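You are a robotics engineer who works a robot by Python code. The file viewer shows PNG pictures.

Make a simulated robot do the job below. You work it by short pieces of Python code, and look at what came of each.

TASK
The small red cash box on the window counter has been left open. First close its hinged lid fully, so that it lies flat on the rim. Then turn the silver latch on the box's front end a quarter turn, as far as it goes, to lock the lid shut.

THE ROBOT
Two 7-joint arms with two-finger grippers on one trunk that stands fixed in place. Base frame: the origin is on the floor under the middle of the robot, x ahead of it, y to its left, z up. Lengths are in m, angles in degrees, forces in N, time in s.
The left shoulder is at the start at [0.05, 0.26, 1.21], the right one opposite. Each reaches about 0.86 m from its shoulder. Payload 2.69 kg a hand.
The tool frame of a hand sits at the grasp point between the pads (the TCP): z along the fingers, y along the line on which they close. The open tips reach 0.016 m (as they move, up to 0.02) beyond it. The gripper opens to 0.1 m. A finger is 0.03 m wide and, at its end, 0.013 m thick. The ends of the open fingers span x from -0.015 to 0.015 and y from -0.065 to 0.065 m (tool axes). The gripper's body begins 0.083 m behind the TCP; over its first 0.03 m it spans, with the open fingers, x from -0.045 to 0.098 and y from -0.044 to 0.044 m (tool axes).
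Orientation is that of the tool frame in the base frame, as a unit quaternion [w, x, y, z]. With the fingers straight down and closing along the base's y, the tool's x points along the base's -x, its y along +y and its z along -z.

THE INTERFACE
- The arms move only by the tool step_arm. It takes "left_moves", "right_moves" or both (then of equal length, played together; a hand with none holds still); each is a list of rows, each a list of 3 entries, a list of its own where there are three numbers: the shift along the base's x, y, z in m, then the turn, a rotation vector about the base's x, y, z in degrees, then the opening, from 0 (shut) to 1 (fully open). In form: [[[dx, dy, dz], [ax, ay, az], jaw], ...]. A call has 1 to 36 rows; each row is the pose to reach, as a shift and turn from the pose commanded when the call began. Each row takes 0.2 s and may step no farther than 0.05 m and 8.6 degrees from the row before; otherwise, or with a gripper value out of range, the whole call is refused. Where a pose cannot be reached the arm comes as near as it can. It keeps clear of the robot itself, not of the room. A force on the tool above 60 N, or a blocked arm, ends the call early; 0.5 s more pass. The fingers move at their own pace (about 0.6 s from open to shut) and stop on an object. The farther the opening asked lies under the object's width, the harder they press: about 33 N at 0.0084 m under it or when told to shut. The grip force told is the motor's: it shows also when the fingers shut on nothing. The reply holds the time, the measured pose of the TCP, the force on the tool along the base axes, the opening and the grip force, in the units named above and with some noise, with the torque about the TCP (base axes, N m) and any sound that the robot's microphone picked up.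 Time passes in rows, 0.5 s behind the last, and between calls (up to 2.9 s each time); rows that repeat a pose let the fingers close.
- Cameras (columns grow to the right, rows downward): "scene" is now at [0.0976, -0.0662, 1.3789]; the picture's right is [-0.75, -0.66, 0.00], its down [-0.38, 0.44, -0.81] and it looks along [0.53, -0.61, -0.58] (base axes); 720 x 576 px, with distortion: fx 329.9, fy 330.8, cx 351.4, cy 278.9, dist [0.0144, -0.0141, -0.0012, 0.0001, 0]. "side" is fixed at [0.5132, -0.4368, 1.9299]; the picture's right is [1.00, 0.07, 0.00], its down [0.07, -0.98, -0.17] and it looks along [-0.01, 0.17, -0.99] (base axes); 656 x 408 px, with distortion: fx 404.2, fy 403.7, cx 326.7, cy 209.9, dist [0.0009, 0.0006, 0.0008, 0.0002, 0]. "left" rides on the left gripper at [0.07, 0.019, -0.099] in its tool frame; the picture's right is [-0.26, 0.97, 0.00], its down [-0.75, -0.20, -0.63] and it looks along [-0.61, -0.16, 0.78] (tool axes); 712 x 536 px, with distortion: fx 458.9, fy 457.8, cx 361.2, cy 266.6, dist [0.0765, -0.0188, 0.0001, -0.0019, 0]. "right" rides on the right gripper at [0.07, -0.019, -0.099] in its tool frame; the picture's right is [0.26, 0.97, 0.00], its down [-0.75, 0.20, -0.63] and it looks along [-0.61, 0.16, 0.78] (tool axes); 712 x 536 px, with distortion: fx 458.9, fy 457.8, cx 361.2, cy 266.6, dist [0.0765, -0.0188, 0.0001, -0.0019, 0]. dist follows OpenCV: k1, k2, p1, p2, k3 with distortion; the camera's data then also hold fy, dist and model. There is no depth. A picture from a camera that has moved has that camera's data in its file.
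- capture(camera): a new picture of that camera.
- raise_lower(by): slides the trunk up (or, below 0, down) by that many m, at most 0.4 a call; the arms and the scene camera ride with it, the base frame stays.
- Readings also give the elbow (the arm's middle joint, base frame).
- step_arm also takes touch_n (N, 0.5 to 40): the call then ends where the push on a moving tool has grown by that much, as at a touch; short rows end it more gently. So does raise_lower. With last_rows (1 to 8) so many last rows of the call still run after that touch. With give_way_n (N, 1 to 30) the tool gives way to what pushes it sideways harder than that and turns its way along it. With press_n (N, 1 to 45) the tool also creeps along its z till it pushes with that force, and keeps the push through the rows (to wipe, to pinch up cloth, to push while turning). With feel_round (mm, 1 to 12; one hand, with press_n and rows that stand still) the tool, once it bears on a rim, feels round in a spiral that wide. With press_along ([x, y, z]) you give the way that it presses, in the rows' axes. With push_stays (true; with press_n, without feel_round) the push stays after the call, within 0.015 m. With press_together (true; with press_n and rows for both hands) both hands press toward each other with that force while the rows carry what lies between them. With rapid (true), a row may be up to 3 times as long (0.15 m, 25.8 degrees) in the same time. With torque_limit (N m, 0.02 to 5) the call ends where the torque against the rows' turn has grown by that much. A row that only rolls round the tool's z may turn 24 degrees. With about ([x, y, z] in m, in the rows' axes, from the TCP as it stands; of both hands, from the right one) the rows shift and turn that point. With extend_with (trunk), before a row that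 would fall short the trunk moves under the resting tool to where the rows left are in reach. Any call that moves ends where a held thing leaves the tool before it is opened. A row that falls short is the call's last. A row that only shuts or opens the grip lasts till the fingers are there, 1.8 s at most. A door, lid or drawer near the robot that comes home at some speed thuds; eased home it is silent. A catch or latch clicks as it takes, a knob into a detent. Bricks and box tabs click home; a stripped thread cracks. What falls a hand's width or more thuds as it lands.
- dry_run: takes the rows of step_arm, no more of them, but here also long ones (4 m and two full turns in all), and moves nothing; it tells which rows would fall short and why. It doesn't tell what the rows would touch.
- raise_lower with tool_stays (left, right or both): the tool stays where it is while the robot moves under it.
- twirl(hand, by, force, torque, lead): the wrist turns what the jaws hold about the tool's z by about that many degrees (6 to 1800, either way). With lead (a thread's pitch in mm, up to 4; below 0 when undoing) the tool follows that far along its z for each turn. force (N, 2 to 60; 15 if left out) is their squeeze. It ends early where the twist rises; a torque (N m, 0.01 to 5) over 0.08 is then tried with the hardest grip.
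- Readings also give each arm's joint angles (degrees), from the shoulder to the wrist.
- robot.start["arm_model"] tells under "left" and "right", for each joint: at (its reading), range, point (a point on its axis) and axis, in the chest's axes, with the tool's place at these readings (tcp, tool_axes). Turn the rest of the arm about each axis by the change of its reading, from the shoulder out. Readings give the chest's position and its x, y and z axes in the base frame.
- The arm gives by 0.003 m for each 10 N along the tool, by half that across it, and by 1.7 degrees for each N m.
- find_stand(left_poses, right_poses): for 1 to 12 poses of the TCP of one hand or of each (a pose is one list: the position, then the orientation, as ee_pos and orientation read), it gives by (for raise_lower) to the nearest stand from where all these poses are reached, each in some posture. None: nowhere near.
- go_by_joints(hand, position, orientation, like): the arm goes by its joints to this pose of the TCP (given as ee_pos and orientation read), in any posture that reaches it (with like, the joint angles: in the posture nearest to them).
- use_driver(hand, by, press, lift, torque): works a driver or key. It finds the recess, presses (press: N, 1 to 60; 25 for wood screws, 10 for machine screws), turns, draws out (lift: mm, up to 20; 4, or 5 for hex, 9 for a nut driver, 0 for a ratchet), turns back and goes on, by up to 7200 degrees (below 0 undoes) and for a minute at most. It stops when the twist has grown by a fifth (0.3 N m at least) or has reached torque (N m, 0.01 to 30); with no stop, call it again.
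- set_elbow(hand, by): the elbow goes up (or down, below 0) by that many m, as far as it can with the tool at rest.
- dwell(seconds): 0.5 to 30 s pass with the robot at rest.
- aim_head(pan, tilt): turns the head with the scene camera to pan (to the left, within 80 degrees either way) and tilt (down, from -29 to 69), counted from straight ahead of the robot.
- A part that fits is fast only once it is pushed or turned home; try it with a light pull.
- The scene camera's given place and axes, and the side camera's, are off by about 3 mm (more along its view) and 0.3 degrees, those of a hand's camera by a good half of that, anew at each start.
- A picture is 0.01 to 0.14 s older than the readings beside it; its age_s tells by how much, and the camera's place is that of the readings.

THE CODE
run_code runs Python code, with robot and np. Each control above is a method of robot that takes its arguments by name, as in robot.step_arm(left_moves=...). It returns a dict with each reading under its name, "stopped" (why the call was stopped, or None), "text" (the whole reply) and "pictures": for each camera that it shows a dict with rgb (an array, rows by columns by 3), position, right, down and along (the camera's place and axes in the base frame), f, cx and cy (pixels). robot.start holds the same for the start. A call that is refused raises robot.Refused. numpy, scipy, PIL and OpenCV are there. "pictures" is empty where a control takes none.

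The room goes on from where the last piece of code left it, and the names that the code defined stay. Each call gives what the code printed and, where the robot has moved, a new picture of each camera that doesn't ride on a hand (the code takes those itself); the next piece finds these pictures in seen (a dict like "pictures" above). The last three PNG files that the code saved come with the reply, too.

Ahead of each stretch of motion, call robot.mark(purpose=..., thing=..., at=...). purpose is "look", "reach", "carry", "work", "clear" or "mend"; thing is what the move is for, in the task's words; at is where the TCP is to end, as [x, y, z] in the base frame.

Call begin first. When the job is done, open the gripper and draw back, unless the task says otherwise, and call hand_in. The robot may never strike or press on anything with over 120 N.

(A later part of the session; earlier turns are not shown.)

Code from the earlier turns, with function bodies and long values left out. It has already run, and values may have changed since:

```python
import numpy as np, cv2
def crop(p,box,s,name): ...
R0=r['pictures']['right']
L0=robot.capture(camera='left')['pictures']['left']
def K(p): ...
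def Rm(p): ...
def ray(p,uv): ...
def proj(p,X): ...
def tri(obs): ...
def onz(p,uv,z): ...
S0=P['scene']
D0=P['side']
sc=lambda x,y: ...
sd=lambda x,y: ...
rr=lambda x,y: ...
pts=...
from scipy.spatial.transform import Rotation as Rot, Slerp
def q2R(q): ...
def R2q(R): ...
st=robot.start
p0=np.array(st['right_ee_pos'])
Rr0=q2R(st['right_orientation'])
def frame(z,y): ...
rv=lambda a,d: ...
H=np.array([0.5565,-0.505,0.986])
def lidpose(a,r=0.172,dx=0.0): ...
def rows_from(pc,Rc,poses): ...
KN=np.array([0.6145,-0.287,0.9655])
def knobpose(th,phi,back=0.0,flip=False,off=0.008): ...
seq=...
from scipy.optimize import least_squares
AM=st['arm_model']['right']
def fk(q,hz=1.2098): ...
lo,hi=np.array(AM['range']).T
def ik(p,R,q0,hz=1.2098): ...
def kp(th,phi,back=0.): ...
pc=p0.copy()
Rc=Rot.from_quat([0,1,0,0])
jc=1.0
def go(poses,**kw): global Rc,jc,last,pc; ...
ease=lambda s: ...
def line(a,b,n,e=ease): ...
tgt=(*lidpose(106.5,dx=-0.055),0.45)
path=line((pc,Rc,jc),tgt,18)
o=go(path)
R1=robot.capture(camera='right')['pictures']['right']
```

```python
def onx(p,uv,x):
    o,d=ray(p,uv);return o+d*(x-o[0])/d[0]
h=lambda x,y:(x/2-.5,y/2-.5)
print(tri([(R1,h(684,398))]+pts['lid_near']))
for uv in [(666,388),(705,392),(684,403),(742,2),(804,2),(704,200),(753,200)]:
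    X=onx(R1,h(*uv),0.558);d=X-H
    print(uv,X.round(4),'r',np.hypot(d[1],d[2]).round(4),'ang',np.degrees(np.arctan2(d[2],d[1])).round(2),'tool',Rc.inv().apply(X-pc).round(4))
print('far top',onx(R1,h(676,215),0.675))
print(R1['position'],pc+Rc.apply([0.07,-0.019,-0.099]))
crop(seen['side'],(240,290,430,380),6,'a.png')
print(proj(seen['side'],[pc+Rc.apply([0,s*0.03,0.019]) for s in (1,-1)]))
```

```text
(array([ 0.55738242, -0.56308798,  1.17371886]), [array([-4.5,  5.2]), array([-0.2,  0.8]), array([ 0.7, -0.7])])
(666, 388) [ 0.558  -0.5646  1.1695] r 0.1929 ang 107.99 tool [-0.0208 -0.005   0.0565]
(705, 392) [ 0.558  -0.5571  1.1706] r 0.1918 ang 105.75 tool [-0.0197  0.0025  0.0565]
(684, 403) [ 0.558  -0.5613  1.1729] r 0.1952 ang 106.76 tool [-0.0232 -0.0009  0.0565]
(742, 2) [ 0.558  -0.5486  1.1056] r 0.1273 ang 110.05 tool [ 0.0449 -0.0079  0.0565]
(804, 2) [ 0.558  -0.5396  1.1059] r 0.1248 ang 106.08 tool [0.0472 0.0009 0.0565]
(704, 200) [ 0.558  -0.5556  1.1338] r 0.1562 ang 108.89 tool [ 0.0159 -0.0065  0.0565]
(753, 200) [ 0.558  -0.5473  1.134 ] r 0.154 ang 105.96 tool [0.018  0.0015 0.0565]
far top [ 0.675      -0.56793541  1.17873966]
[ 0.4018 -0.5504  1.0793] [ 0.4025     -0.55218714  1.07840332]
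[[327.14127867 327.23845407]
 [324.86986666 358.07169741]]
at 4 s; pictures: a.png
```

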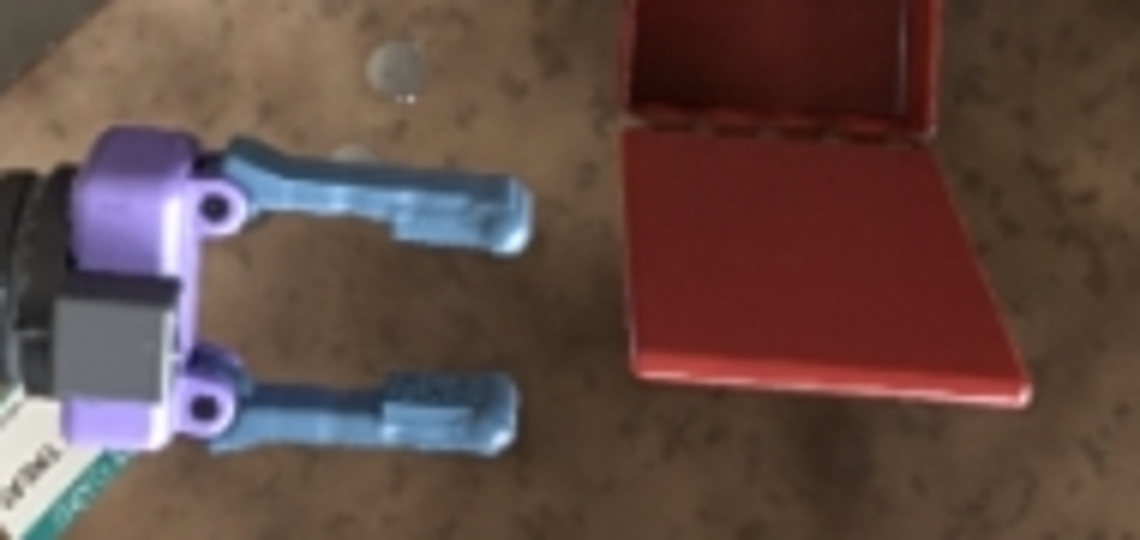

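```python
pc=pc+np.array([0.0003,0.001,0.0005])
H=np.array([0.5565,-0.5062,0.983])
def lidpose(a,r=0.172,dx=0.0):
    Q=rv([1,0,0],a)
    return H+Q.apply([dx,r,0.0047]),Q*frame([1,0,0],[0,0,-1])
tgt=(*lidpose(105),0.15)
path=line((pc,Rc,jc),tgt,7)
path=[(p,R,j) for (p,R,_),j in zip(path,[0.42,0.38,0.34,0.30,0.25,0.2,0.15])]
robot.mark(purpose='reach',thing='hinged lid of the red cash box',at=list(map(float,tgt[0])))
o=go(path)
R2=robot.capture(camera='right')['pictures']['right']
crop(R2,(0,0,712,536),1,'a.png')
arc=[(*lidpose(105-(105-10)*ease(i/24)),0.15) for i in range(1,25)]
print(robot.dry_run(right_moves=rows_from(pc,Rc,arc))['text'])
```

```text
time: 5.9
right_ee_pos: [0.5563, -0.5556, 1.1487]
right_orientation: [0.701, 0.092, 0.701, 0.093]
right_ft_force: [0.3, 0.4, 0.5]
right_torque: [-0.01, 0.03, 0.0]
right_gripper_width: 0.0148
right_finger_force: 0.1
right_joint angles: [143.6, 101.2, -146.3, 105.3, -13.8, -8.9, 109.6]
right_elbow: [0.033, -0.5859, 1.1575]
right joints allow a turn about the tool's z of: [60.0, -330.0]
trunk travel left (down, up): [-0.268, 0.055]
chest position: [0.0001, 0.0004, 1.2095]
stopped None err [-0.0002 -0.0003  0.0008] [ 0.03 -0.01  0.08]
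every row is in reach
at 6 s; pictures: scene, side, a.png
```

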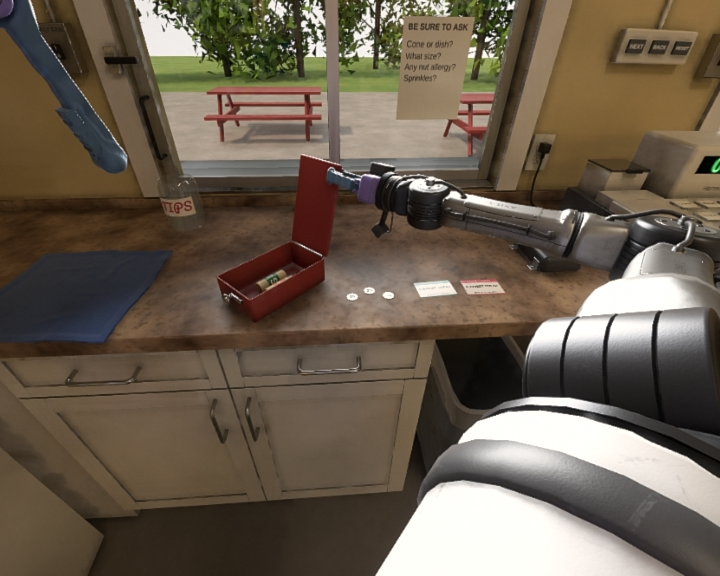

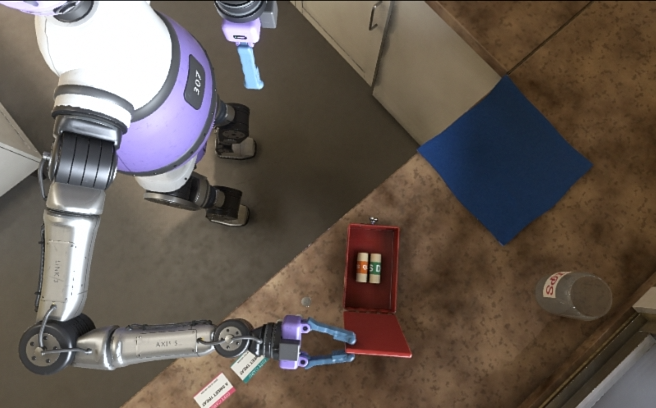

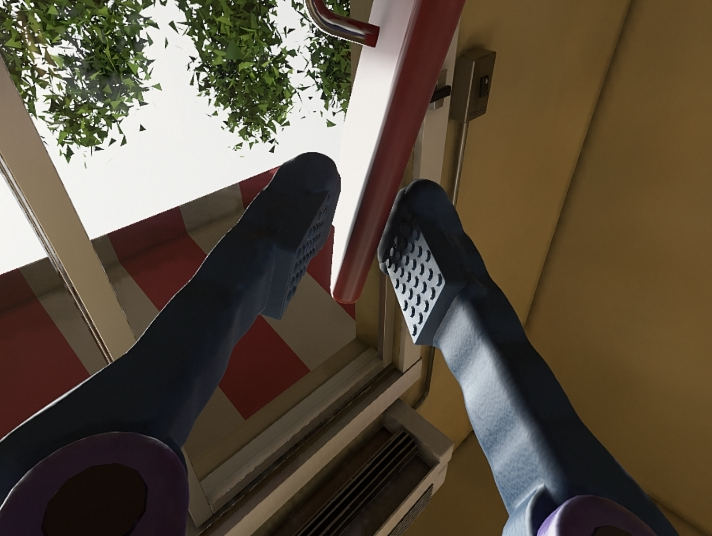

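```python
robot.mark(purpose='work',thing='hinged lid of the red cash box',at=list(map(float,arc[-1][0])))
o=go(arc)
R3=robot.capture(camera='right')['pictures']['right']
crop(R3,(0,0,712,536),2,'a.png')
S3=robot.capture(camera='scene')['pictures']['scene']
crop(S3,(200,220,360,340),6,'b.png')
```

```text
time: 11.1
right_ee_pos: [0.5573, -0.3373, 1.0181]
right_orientation: [0.542, -0.454, 0.542, -0.454]
right_ft_force: [-0.8, 1.2, -0.7]
right_torque: [-0.04, 0.03, 0.02]
right_gripper_width: 0.0148
right_finger_force: 0.4
right_joint angles: [82.5, 67.8, -119.2, 118.5, -39.5, -61.9, 44.1]
right_elbow: [0.1879, -0.5587, 1.1843]
right joints allow a turn about the tool's z of: [140.0, -220.0]
trunk travel left (down, up): [-0.268, 0.055]
chest position: [0.0012, 0.0006, 1.2113]
stopped None err [0.0008 0.0003 0.0006] [ 0.1 -0.  -0. ]
at 11 s; pictures: scene, side, a.png, b.png
```

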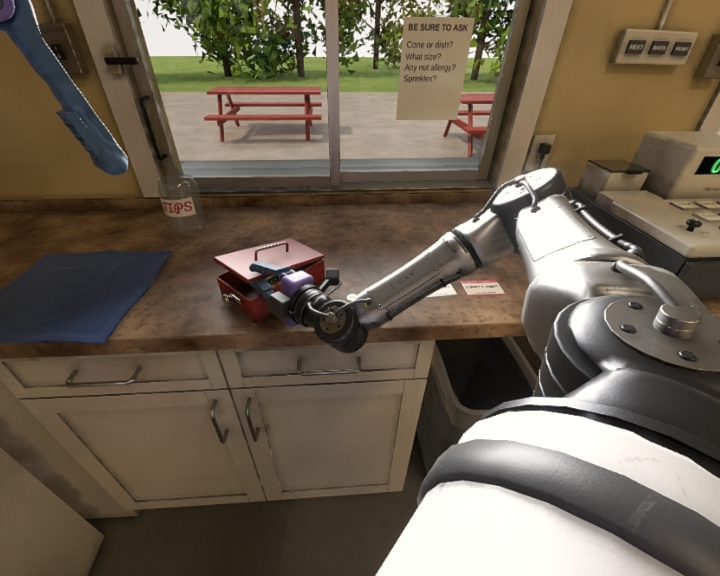

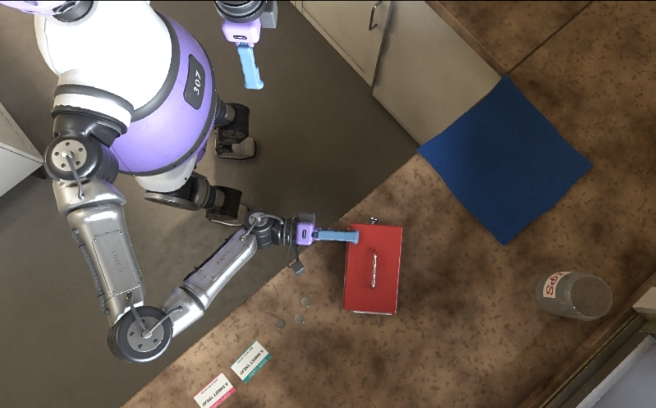

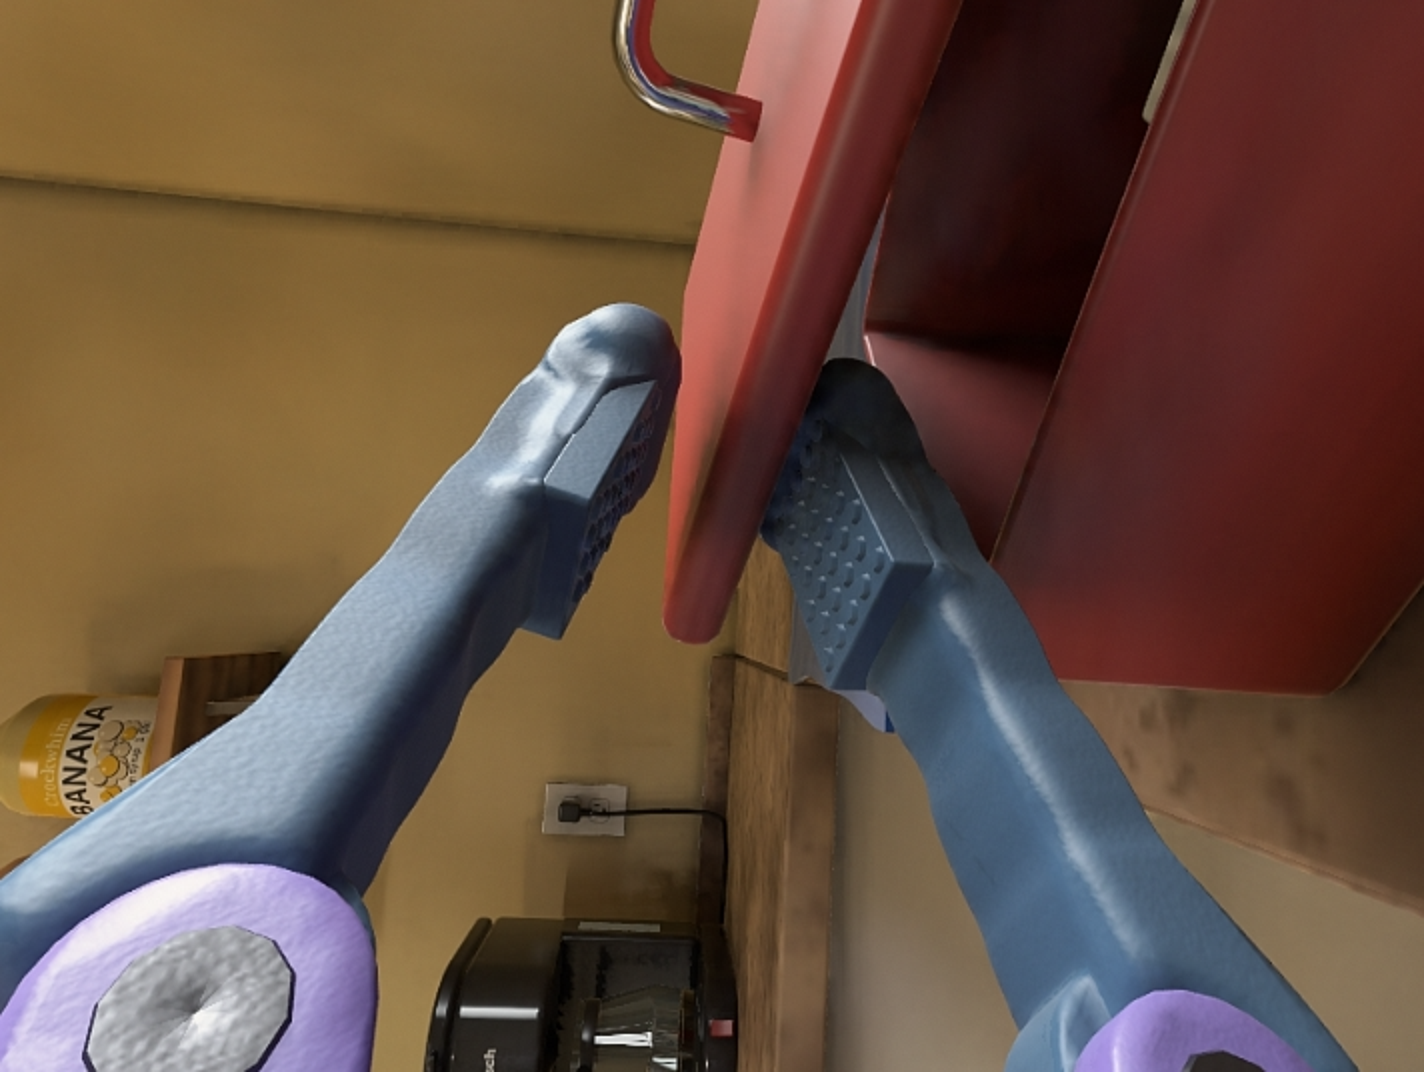

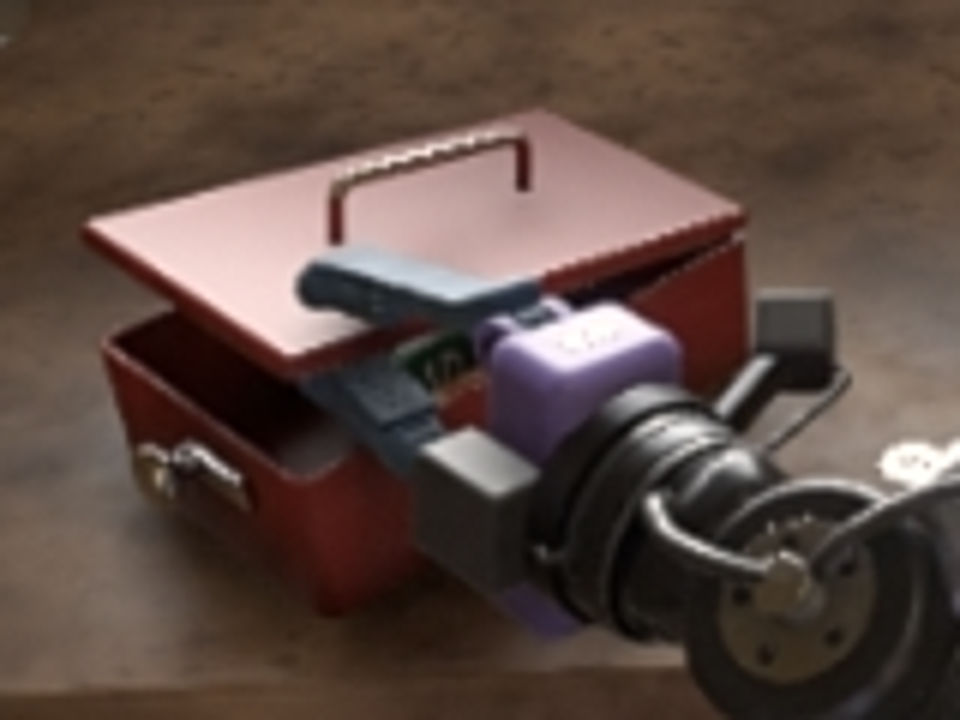

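```python
pm=np.array(o['right_ee_pos'])
for nm,uv in [('rim',(1197,2)),('rim',(1060,370)),('rim',(995,562)),('lid under',(962,2)),('lid under',(722,625)),('lid top',(668,610)),('lid end',(690,642)),('front',(1065,680)),('front',(1320,693)),('bottom',(1420,590))]:
    print(nm,onx(R3,h(*uv),0.557).round(4))
def ontool(p,uv,ax,val,pm,Rm_):
    o_,d=ray(p,uv);o_=Rm_.inv().apply(o_-pm);d=Rm_.inv().apply(d)
    return o_+d*(val-o_[ax])/d[ax]
for uv in [(850,358),(890,385),(935,470),(970,540),(1000,580)]:
    t=ontool(R3,h(*uv),0,0.011,pm,Rc);print(uv,t.round(4),(pm+Rc.apply(t)).round(4))
```

```text
rim [ 0.557  -0.3963  0.9804]
rim [ 0.557  -0.3582  0.9804]
rim [ 0.557  -0.3275  0.9798]
lid under [ 0.557  -0.3948  1.0019]
lid under [ 0.557  -0.3115  1.0173]
lid top [ 0.557  -0.314   1.0256]
lid end [ 0.557  -0.3074  1.0219]
front [ 0.557  -0.3043  0.9623]
front [ 0.557  -0.3053  0.9224]
bottom [ 0.557  -0.3276  0.9195]
(850, 358) [0.011  0.0153 0.0232] [ 0.5805 -0.3455  1.0012]
(890, 385) [0.011  0.0208 0.0177] [ 0.575  -0.3445  0.9957]
(935, 470) [ 0.011   0.024  -0.0025] [ 0.5548 -0.344   0.9926]
(970, 540) [ 0.011   0.0257 -0.0161] [ 0.5412 -0.3437  0.9908]
(1000, 580) [ 0.011   0.0279 -0.0225] [ 0.5348 -0.3433  0.9887]
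at 11 s; pictures: none, as the robot has not moved
```

```python
pc=pc+np.array([0.0003,0.0001,0.0005])
path=[(*lidpose(a,dx=dx),0.15) for a,dx in [(9.6,-0.0005),(8.7,-0.002),(7.7,-0.005),(7.0,-0.009),(6.8,-0.012),(6.6,-0.0145),(6.4,-0.0165),(6.15,-0.0185),(5.9,-0.0205),(5.7,-0.023),(5.6,-0.027),(5.6,-0.033),(5.6,-0.037)]]
robot.mark(purpose='work',thing='hinged lid of the red cash box',at=list(map(float,path[-1][0])))
o=go(path)
R4=robot.capture(camera='right')['pictures']['right']
crop(R4,(0,0,712,536),2,'a.png')
S4=robot.capture(camera='scene')['pictures']['scene']
crop(S4,(200,220,360,340),6,'b.png')
```

```text
time: 14.0
right_ee_pos: [0.52, -0.3354, 1.0041]
right_orientation: [0.526, -0.474, 0.524, -0.473]
right_ft_force: [-0.2, -0.6, -1.2]
right_torque: [0.0, -0.02, -0.01]
right_gripper_width: 0.0148
right_finger_force: 0.2
right_joint angles: [79.2, 70.5, -120.9, 123.3, -44.1, -66.1, 40.1]
right_elbow: [0.1694, -0.5628, 1.1787]
right joints allow a turn about the tool's z of: [140.0, -220.0]
trunk travel left (down, up): [-0.268, 0.055]
chest position: [0.001, 0.0007, 1.2111]
heard: thud
stopped None err [ 0.0005  0.0001 -0.0004] [ 0.31 -0.07  0.17]
at 14 s; pictures: scene, side, a.png, b.png
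```

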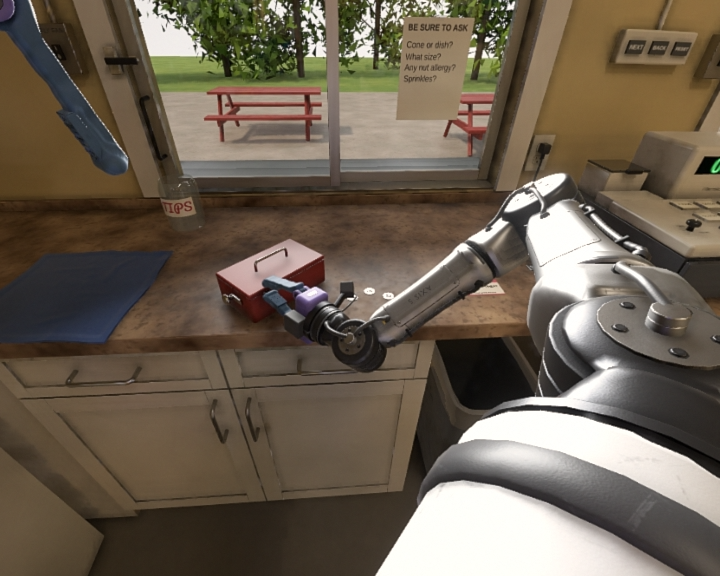

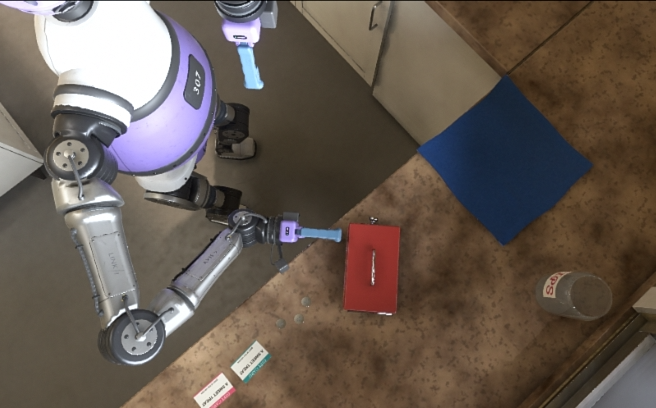

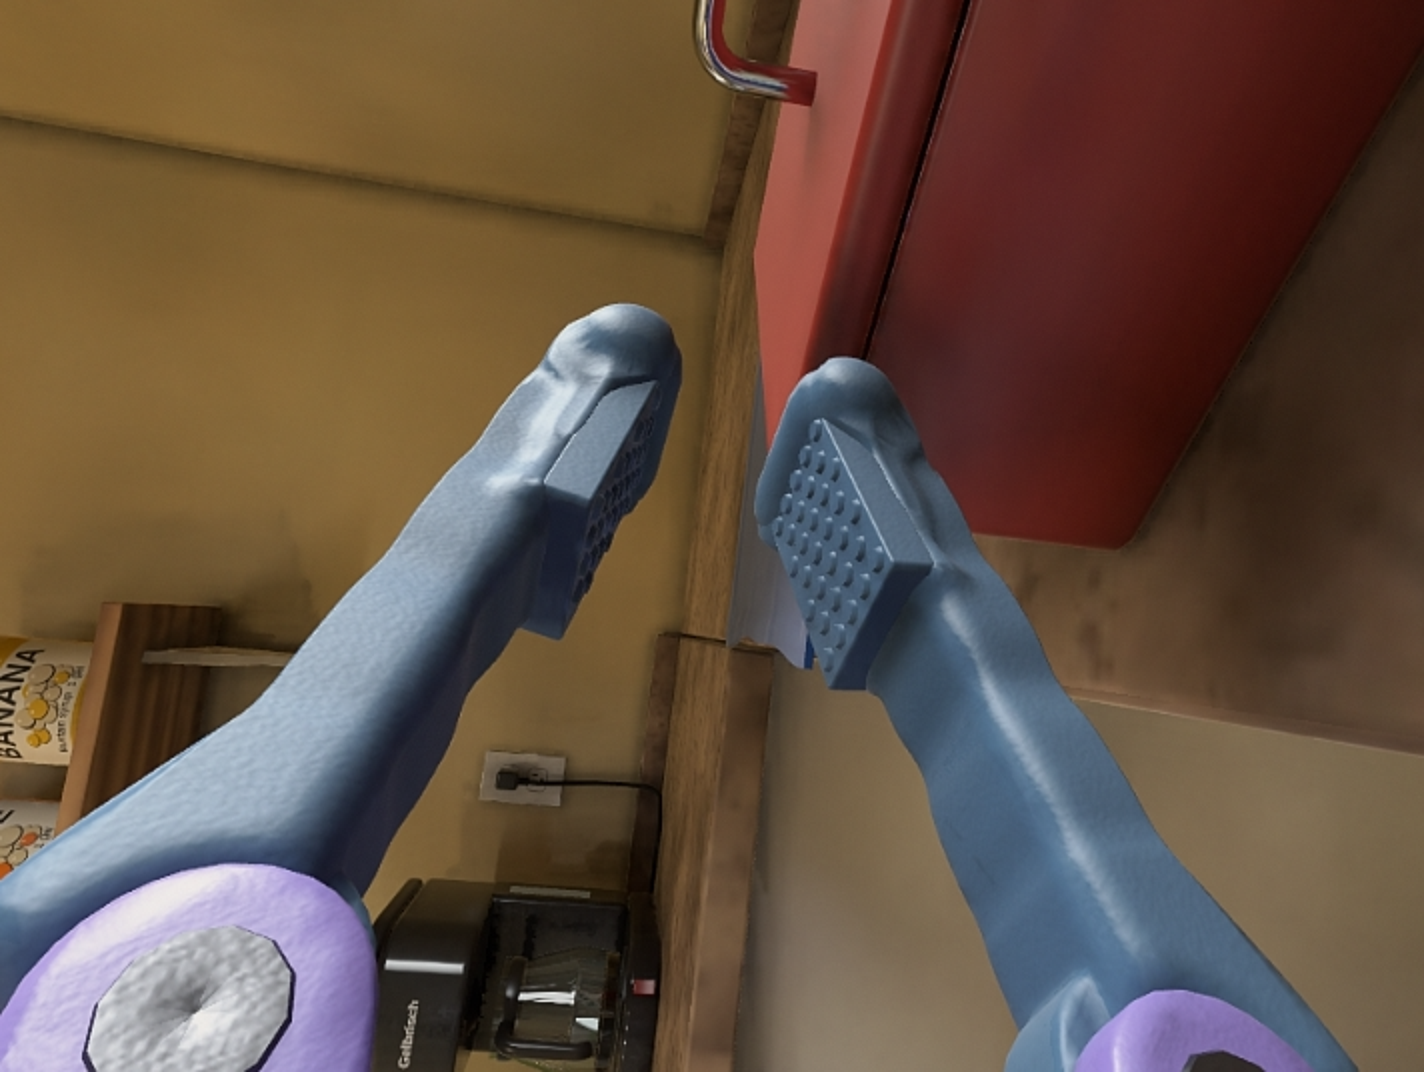

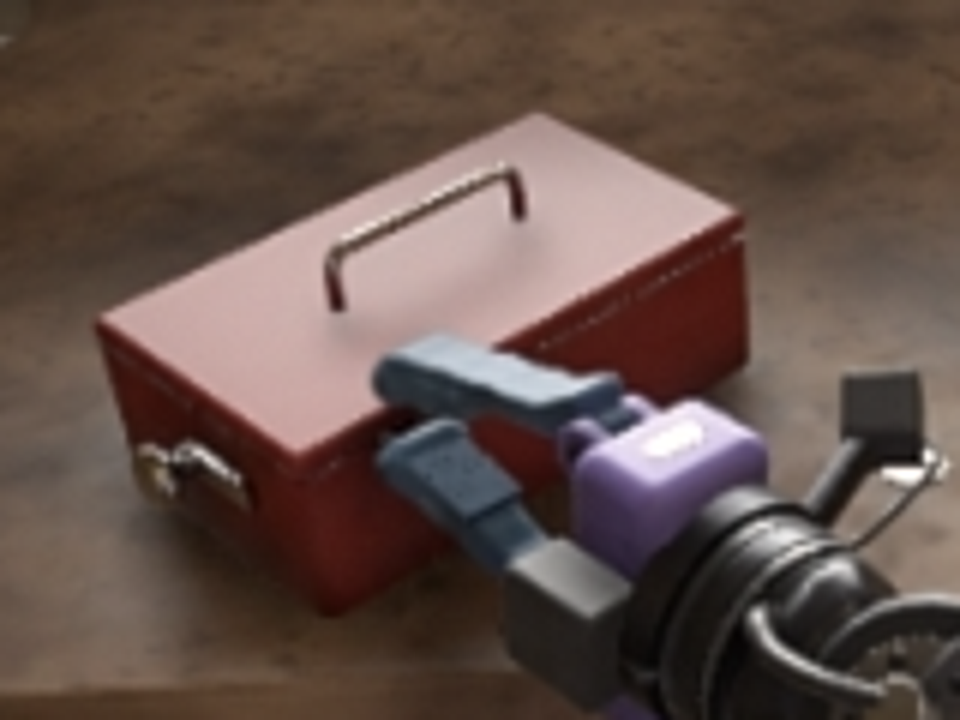

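```python
TH,PH=32,8
tgt=(*kp(TH,PH,0.04),0.36)
a=(pc.copy(),Rc,jc);c=np.array([0.515,-0.245,0.995])
path=[]
for i,(p,R,j) in enumerate(line(a,tgt,14)):
    s=ease((i+1)/14);path.append(((1-s)**2*a[0]+2*s*(1-s)*c+s*s*tgt[0],R,j))
def boxd(X):
    lo_=np.array([.556,-.505,.92]);hi_=np.array([.676,-.297,.99])
    return np.linalg.norm(np.maximum(np.maximum(lo_-X,X-hi_),0))
print([round(min(boxd(p+R.apply([x,y,.02])) for x in(-.015,0,.015) for y in(-.03,.03)),3) for p,R,j in path])
t=robot.dry_run(right_moves=rows_from(pc,Rc,path+[(*kp(TH,PH+d),0.2) for d in range(0,101,10)]))['text'];print(t)
if t.startswith('every'):
    robot.mark(purpose='reach',thing='silver latch',at=list(map(float,tgt[0])))
    o=go(path)
    R5=robot.capture(camera='right')['pictures']['right']
    crop(R5,(0,0,712,536),2,'a.png')
    print(proj(R5,KN)*2)
```

```text
[np.float64(0.016), np.float64(0.016), np.float64(0.015), np.float64(0.014), np.float64(0.014), np.float64(0.016), np.float64(0.014), np.float64(0.016), np.float64(0.021), np.float64(0.024), np.float64(0.026), np.float64(0.027), np.float64(0.027), np.float64(0.027)]
every row is in reach
time: 17.3
right_ee_pos: [0.5904, -0.2449, 0.9683]
right_orientation: [0.146, -0.242, 0.691, -0.665]
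right_ft_force: [0.5, 0.1, 0.0]
right_torque: [0.01, 0.02, 0.01]
right_gripper_width: 0.0347
right_finger_force: 0.1
right_joint angles: [48.9, 15.8, -69.7, 80.0, -34.6, -115.4, -3.8]
right_elbow: [0.2974, -0.3325, 1.004]
right joints allow a turn about the tool's z of: [190.0, -160.0]
trunk travel left (down, up): [-0.268, 0.055]
chest position: [0.0003, -0.0011, 1.2092]
stopped None err [-0.0014 -0.0002 -0.0004] [-0.12  0.07 -0.06]
[[724.93157025 324.26273019]]
at 17 s; pictures: scene, side, a.png
```

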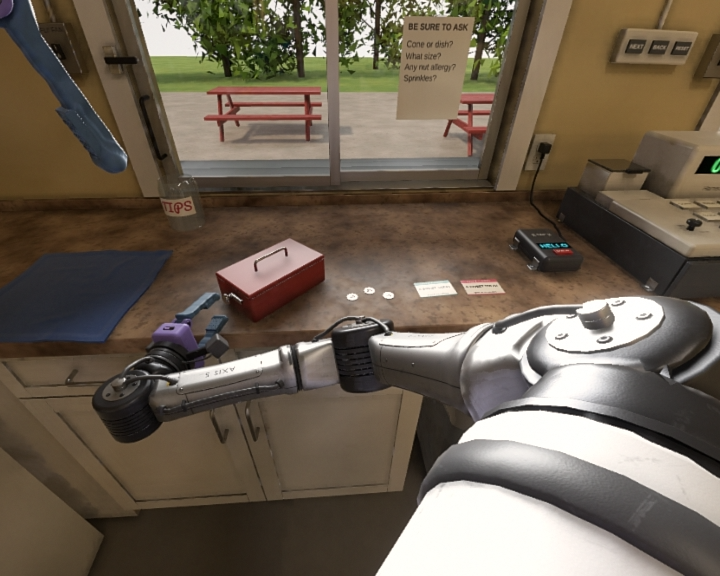

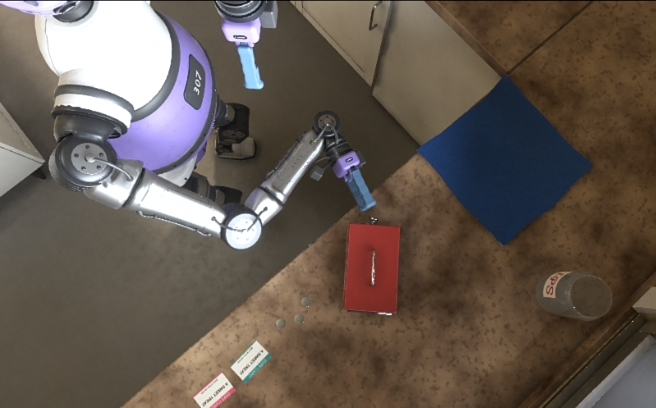

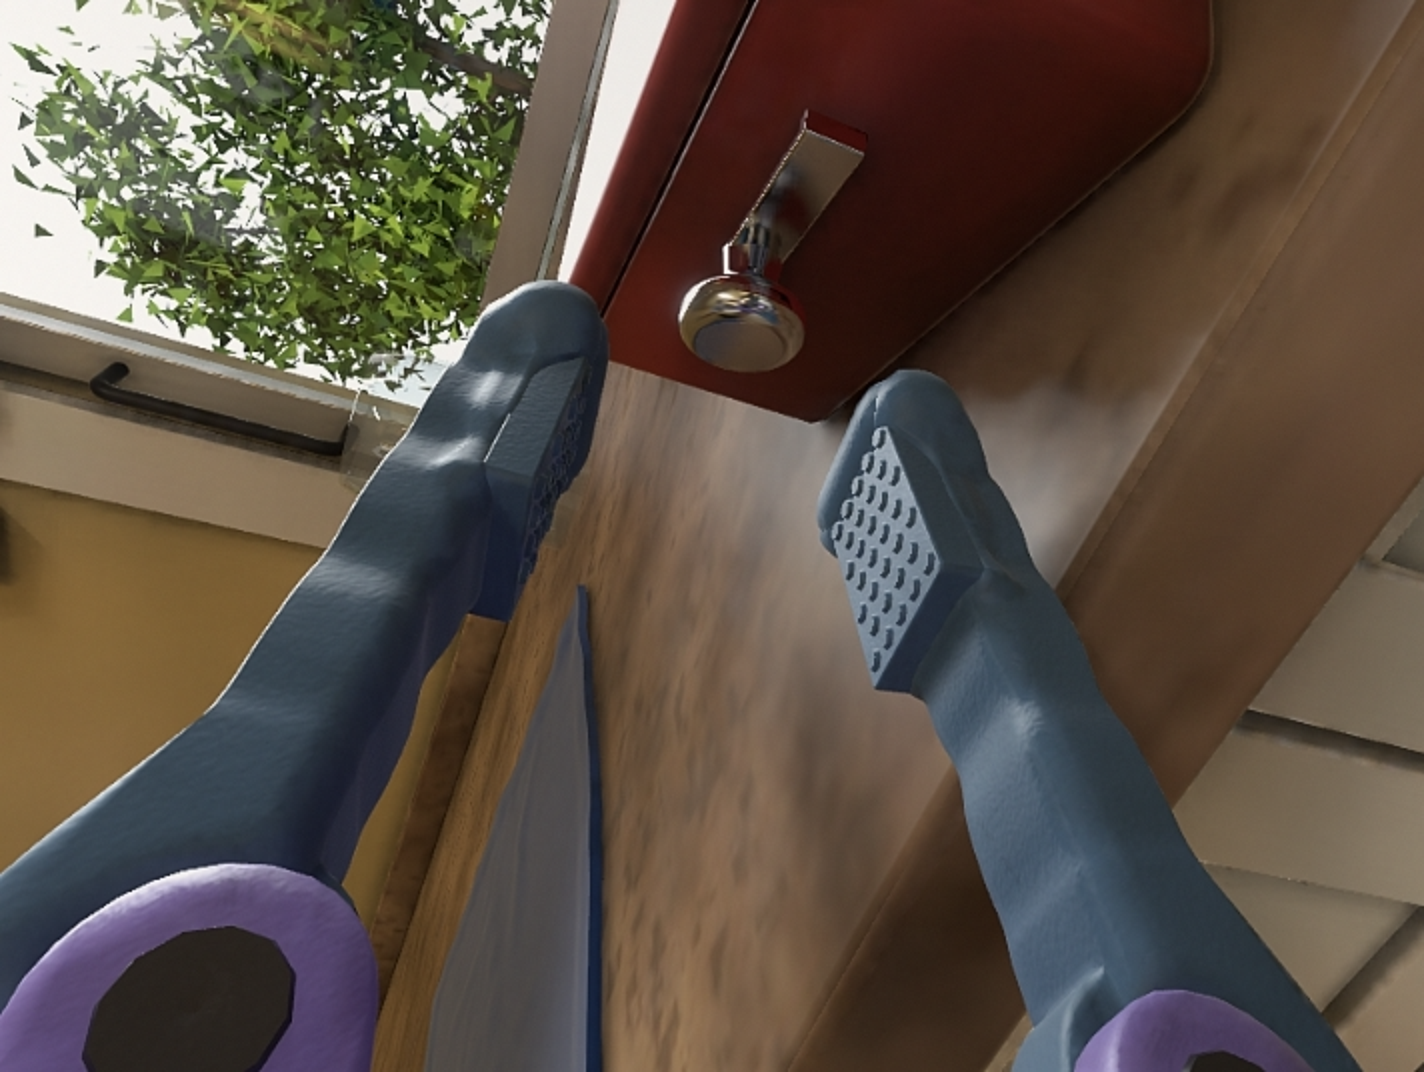

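```python
def ony(p,uv,y):
    o,d=ray(p,uv);return o+d*(y-o[1])/d[1]
caps=[robot.capture(camera='right')['pictures']['right'] for _ in range(6)]
print(np.array([c['position'] for c in caps]))
R5m=dict(R5)
for k in ('position','right','down','along'):R5m[k]=np.mean([c[k] for c in caps+[R5]],0)
R5m['rgb']=np.mean([c['rgb'] for c in caps],0)
print('nominal cam',pc+Rc.apply([.07,-.019,-.099]),R5m['position'])
kuv=h(741,321)
print(tri([(R5m,kuv),(D0,(355+448/24-.5,210+218/24-.5))]))
print(tri([(R5m,kuv),(R0,(400+450/18-.5,300+640/18-.5))]))
print(tri([(R5m,kuv),(L0,(205+595/14-.5,225+535/14-.5))]))
print(tri([(R5m,kuv),(S0,(210+255/16-.5,270+460/16-.5))]))
for x in (.613,.6145,.616):
    X=onx(R5m,kuv,x);print(X.round(4),'diam',np.linalg.norm(X-R5m['position'])*np.arccos(ray(R5m,h(679,312))[1]@ray(R5m,h(804,334))[1]))
for nm,uv,y in [('seam',(752,2),-.305),('seam',(606,310),-.305),('far edge',(612,361),-.305),('far bottom',(815,422),-.305),('bottom',(1170,128),-.305),('near bottom',(1212,60),-.307),('arm end wall',(806,110),-.305),('arm end wall',(868,134),-.305),('arm end',(804,128),-.300),('arm end',(864,153),-.300),('stem',(724,248),-.300),('stem',(783,264),-.300)]:
    print(nm,ony(R5m,h(*uv),y).round(4))
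for uv in [(1415,2),(1060,590),(790,1070)]:
    X=onz(R5m,h(*uv),0.92);print('edge',X.round(3),(X[1]-X[0]).round(3))
crop(R5m,(320,40,450,200),7,'a.png')
q=np.array(o['right_joint angles'])
for th in (32,40):
    qq=q.copy()
    for d in (0,25,50,75,95):
        qq,e=ik(*kp(th,PH+d),qq);print(th,d,qq.round(0),round(e,2),fk(qq)[2][3].round(3))
```

```text
[[ 0.481  -0.1987  1.0038]
 [ 0.481  -0.1987  1.0038]
 [ 0.481  -0.1987  1.0038]
 [ 0.481  -0.1987  1.0038]
 [ 0.481  -0.1987  1.0038]
 [ 0.481  -0.1987  1.0038]]
nominal cam [ 0.48373799 -0.19784152  1.00306413] [ 0.481  -0.1987  1.0038]
(array([ 0.61398267, -0.28711435,  0.96347576]), [array([-1.6,  2.9]), array([-0.3,  0.4])])
(array([ 0.61316716, -0.28799618,  0.96320508]), [array([ 0.3, -0.1]), array([0. , 0.1])])
(array([ 0.61263719, -0.2868122 ,  0.96354904]), [array([-0.5,  1.8]), array([-0.5, -0.1])])
(array([ 0.62249162, -0.29092848,  0.96208168]), [array([-5.2,  6.2]), array([1.5, 0.3])])
[ 0.613  -0.2878  0.9634] diam 0.022008356074070593
[ 0.6145 -0.2888  0.9629] diam 0.022258451029457765
[ 0.616  -0.2898  0.9624] diam 0.022508545984844922
seam [ 0.5699 -0.305   0.9816]
seam [ 0.6506 -0.305   0.9816]
far edge [ 0.6705 -0.305   0.9752]
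far bottom [ 0.6696 -0.305   0.9231]
bottom [ 0.5614 -0.305   0.9212]
near bottom [ 0.5522 -0.307   0.9237]
arm end wall [ 0.5823 -0.305   0.9677]
arm end wall [ 0.582  -0.305   0.9575]
arm end [ 0.5806 -0.3     0.9683]
arm end [ 0.5806 -0.3     0.9584]
stem [ 0.6118 -0.3     0.9688]
stem [ 0.6104 -0.3     0.9581]
edge [ 0.531 -0.296  0.92 ] -0.826
edge [ 0.583 -0.242  0.92 ] -0.825
edge [ 0.655 -0.167  0.92 ] -0.822
32 0 [  49.   19.  -68.   77.  -33. -110.   -2.] 0.0 [ 0.297 -0.347  1.008]
32 25 [  49.   16.  -60.   78.  -25. -112.  -28.] 0.0 [ 0.301 -0.336  1.009]
32 50 [  45.    5.  -38.   72.  -36. -112.  -61.] 0.0 [ 0.295 -0.278  0.989]
32 75 [  48.   -7.  -19.   58.  -51. -112.  -87.] 0.0 [ 0.307 -0.213  1.007]
32 95 [  57.  -14.   -4.   40.  -64. -112. -101.] 0.0 [ 0.328 -0.179  1.051]
40 0 [  48.   24.  -69.   85.  -32. -105.   -3.] 0.0 [ 0.285 -0.375  1.008]
40 25 [  52.   23.  -65.   86.  -15. -109.  -24.] 0.0 [ 0.301 -0.371  1.025]
40 50 [  46.   10.  -40.   79.  -25. -112.  -59.] 0.01 [ 0.295 -0.305  0.992]
40 75 [  48.   -7.  -15.   63.  -47. -112.  -90.] 0.0 [ 0.306 -0.214  1.005]
40 95 [  58.  -15.    3.   42.  -63. -112. -103.] 0.0 [ 0.331 -0.176  1.058]
at 17 s; pictures: a.png
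```

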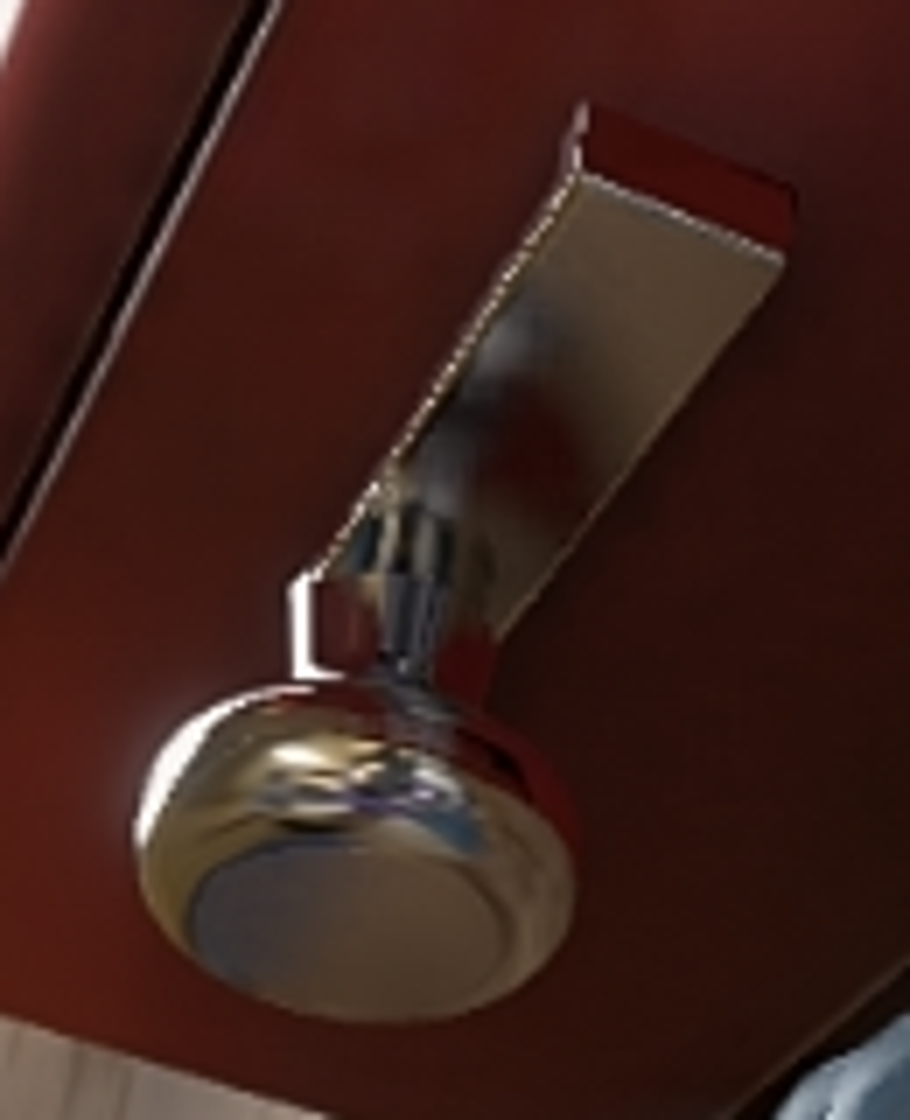

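```python
KN=np.array([0.6140,-0.2878,0.9630])
def kp(th,phi,back=0.):
    R=rv([0,1,0],phi)*rv([0,0,1],th)*frame([0,-1,0],[0,0,-1])
    return KN-R.apply([0.004,0,0.008+back]),R
TH,PH=38,4
tgt=(*kp(TH,PH),0.36)
path=line((pc,Rc,jc),tgt,7)
t=robot.dry_run(right_moves=rows_from(pc,Rc,path+[(*kp(TH,PH+d),0.2) for d in range(0,101,5)]))['text'];print(t)
if t.startswith('every'):
    robot.mark(purpose='reach',thing='silver latch',at=list(map(float,tgt[0])))
    o=go(path,touch_n=5)
    R6=robot.capture(camera='right')['pictures']['right']
    crop(R6,(200,60,560,400),4,'a.png')
    print((proj(R6,KN)+.5-[200,60])*4)
    crop(robot.capture(camera='side')['pictures']['side'],(330,180,410,240),14,'b.png')
```

```text
every row is in reach
time: 19.6
right_ee_pos: [0.6126, -0.2802, 0.9641]
right_orientation: [0.208, -0.253, 0.676, -0.66]
right_ft_force: [0.3, 0.1, -0.3]
right_torque: [0.05, -0.03, 0.0]
right_gripper_width: 0.0347
right_finger_force: 0.0
right_joint angles: [43.2, 20.4, -62.4, 82.3, -41.0, -102.8, -2.4]
right_elbow: [0.2717, -0.3569, 0.9849]
right joints allow a turn about the tool's z of: [190.0, -220.0]
trunk travel left (down, up): [-0.268, 0.055]
chest position: [0.0003, -0.001, 1.2095]
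stopped None err [ 0.0004 -0.0012  0.001 ] [ 0.04 -0.13  0.07]
[[656.5571301  655.85740741]]
at 20 s; pictures: scene, side, a.png, b.png
```

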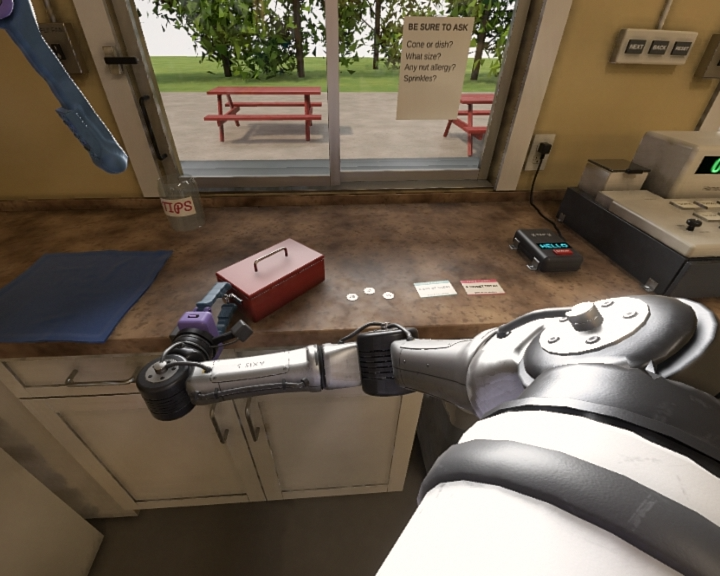

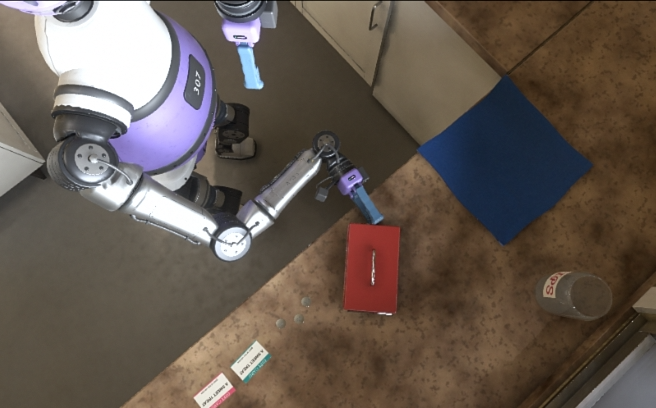

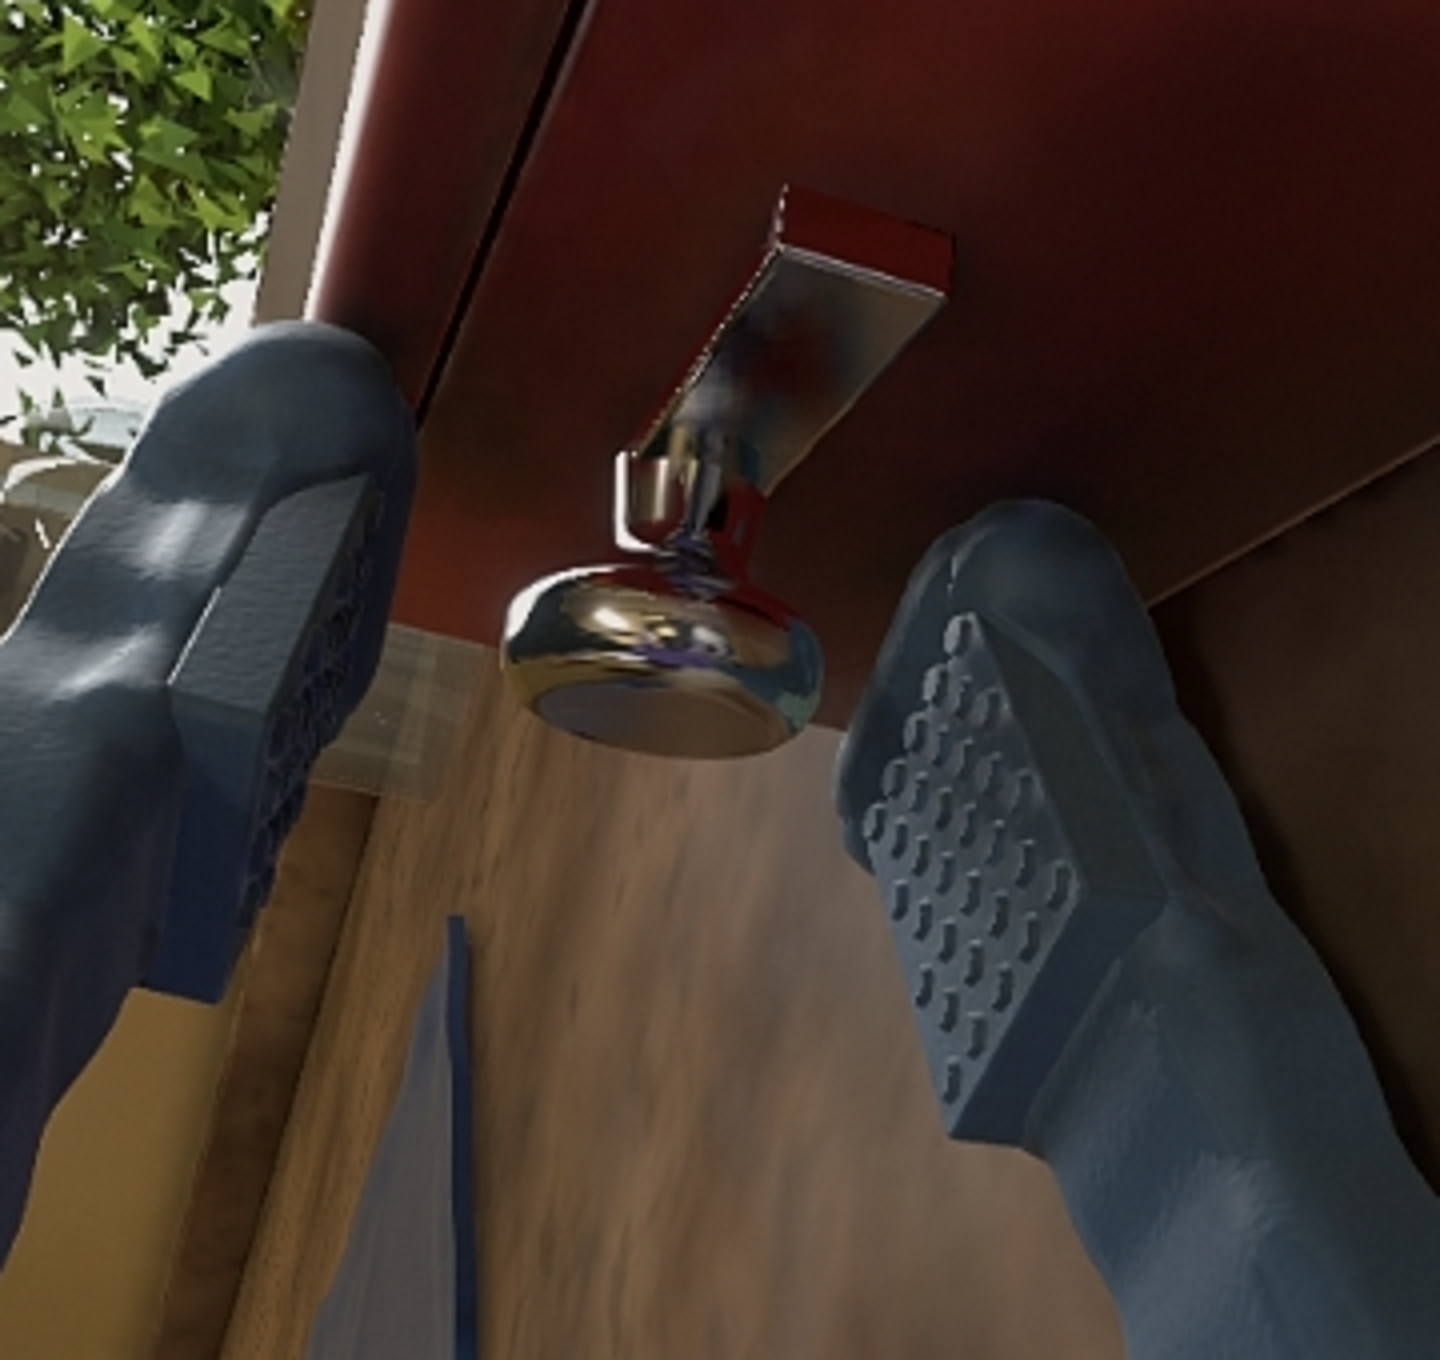

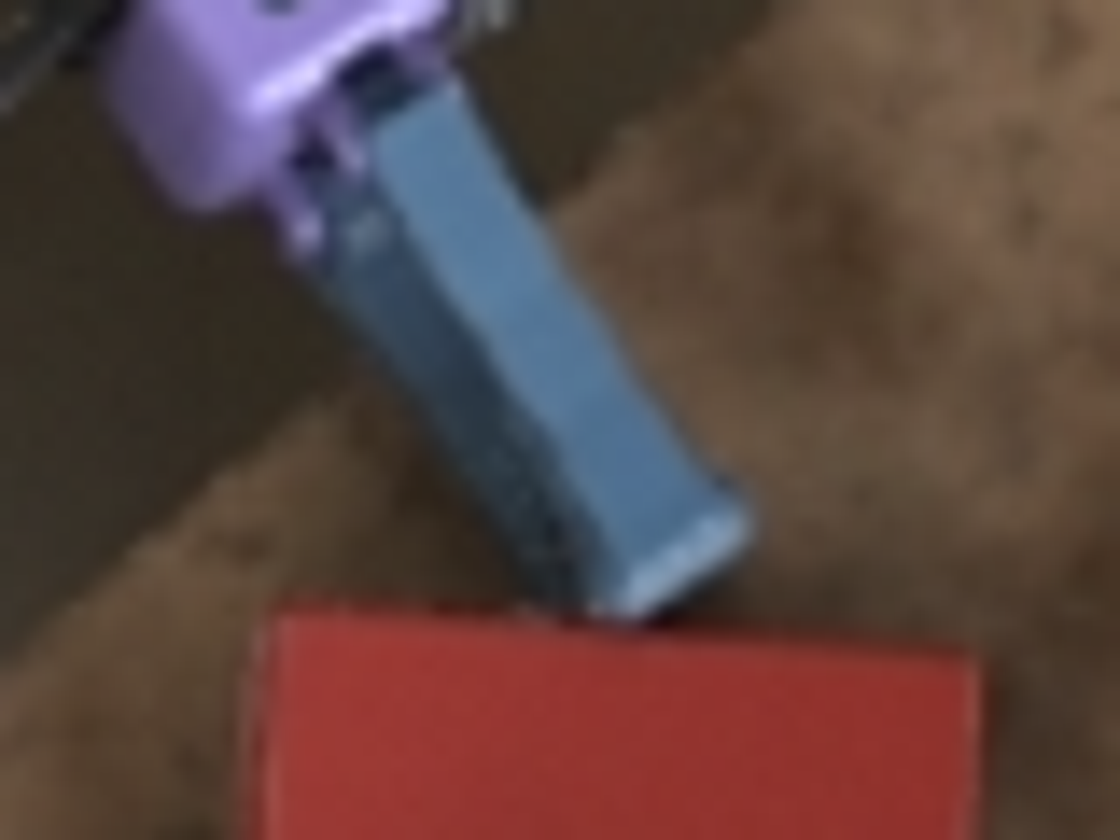

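```python
o=go([(pc.copy(),Rc,0.125)])
if 0.017<o['right_gripper_width']<0.025 and np.linalg.norm(o['right_ft_force'])<12:
    ds=np.cumsum([1,2.5,4]+[5]*13+[4,3.5,3,2.5,2]+[1.5]*7)
    path=[(*kp(TH,PH+d),0.125) for d in ds]
    Rg=Rc
    robot.mark(purpose='work',thing='silver latch',at=list(map(float,kp(TH,PH+90)[0])))
    o=go(path,torque_limit=0.3)
    print('turned',(q2R(o['right_orientation'])*Rg.inv()).as_rotvec(degrees=True),ds[-1])
R7=robot.capture(camera='right')['pictures']['right']
crop(R7,(200,20,560,360),4,'a.png')
crop(robot.capture(camera='scene')['pictures']['scene'],(180,220,340,340),6,'b.png')
```

```text
time: 21.7
right_ee_pos: [0.612, -0.2799, 0.9626]
right_orientation: [0.207, -0.254, 0.677, -0.659]
right_ft_force: [0.0, -1.1, -1.6]
right_mean force: [0.18, -0.75, -0.4]
right_torque: [0.07, 0.02, -0.08]
right_gripper_width: 0.0167
right_finger_force: 14.6
right_joint angles: [43.1, 20.3, -62.4, 82.2, -41.1, -103.0, -2.5]
right_elbow: [0.2717, -0.3569, 0.9849]
right joints allow a turn about the tool's z of: [190.0, -220.0]
trunk travel left (down, up): [-0.268, 0.055]
chest position: [0.0007, -0.0015, 1.2095]
stopped None err [-0.0002 -0.0009 -0.0005] [0.14 0.08 0.07]
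at 22 s; pictures: scene, side, a.png, b.png
```

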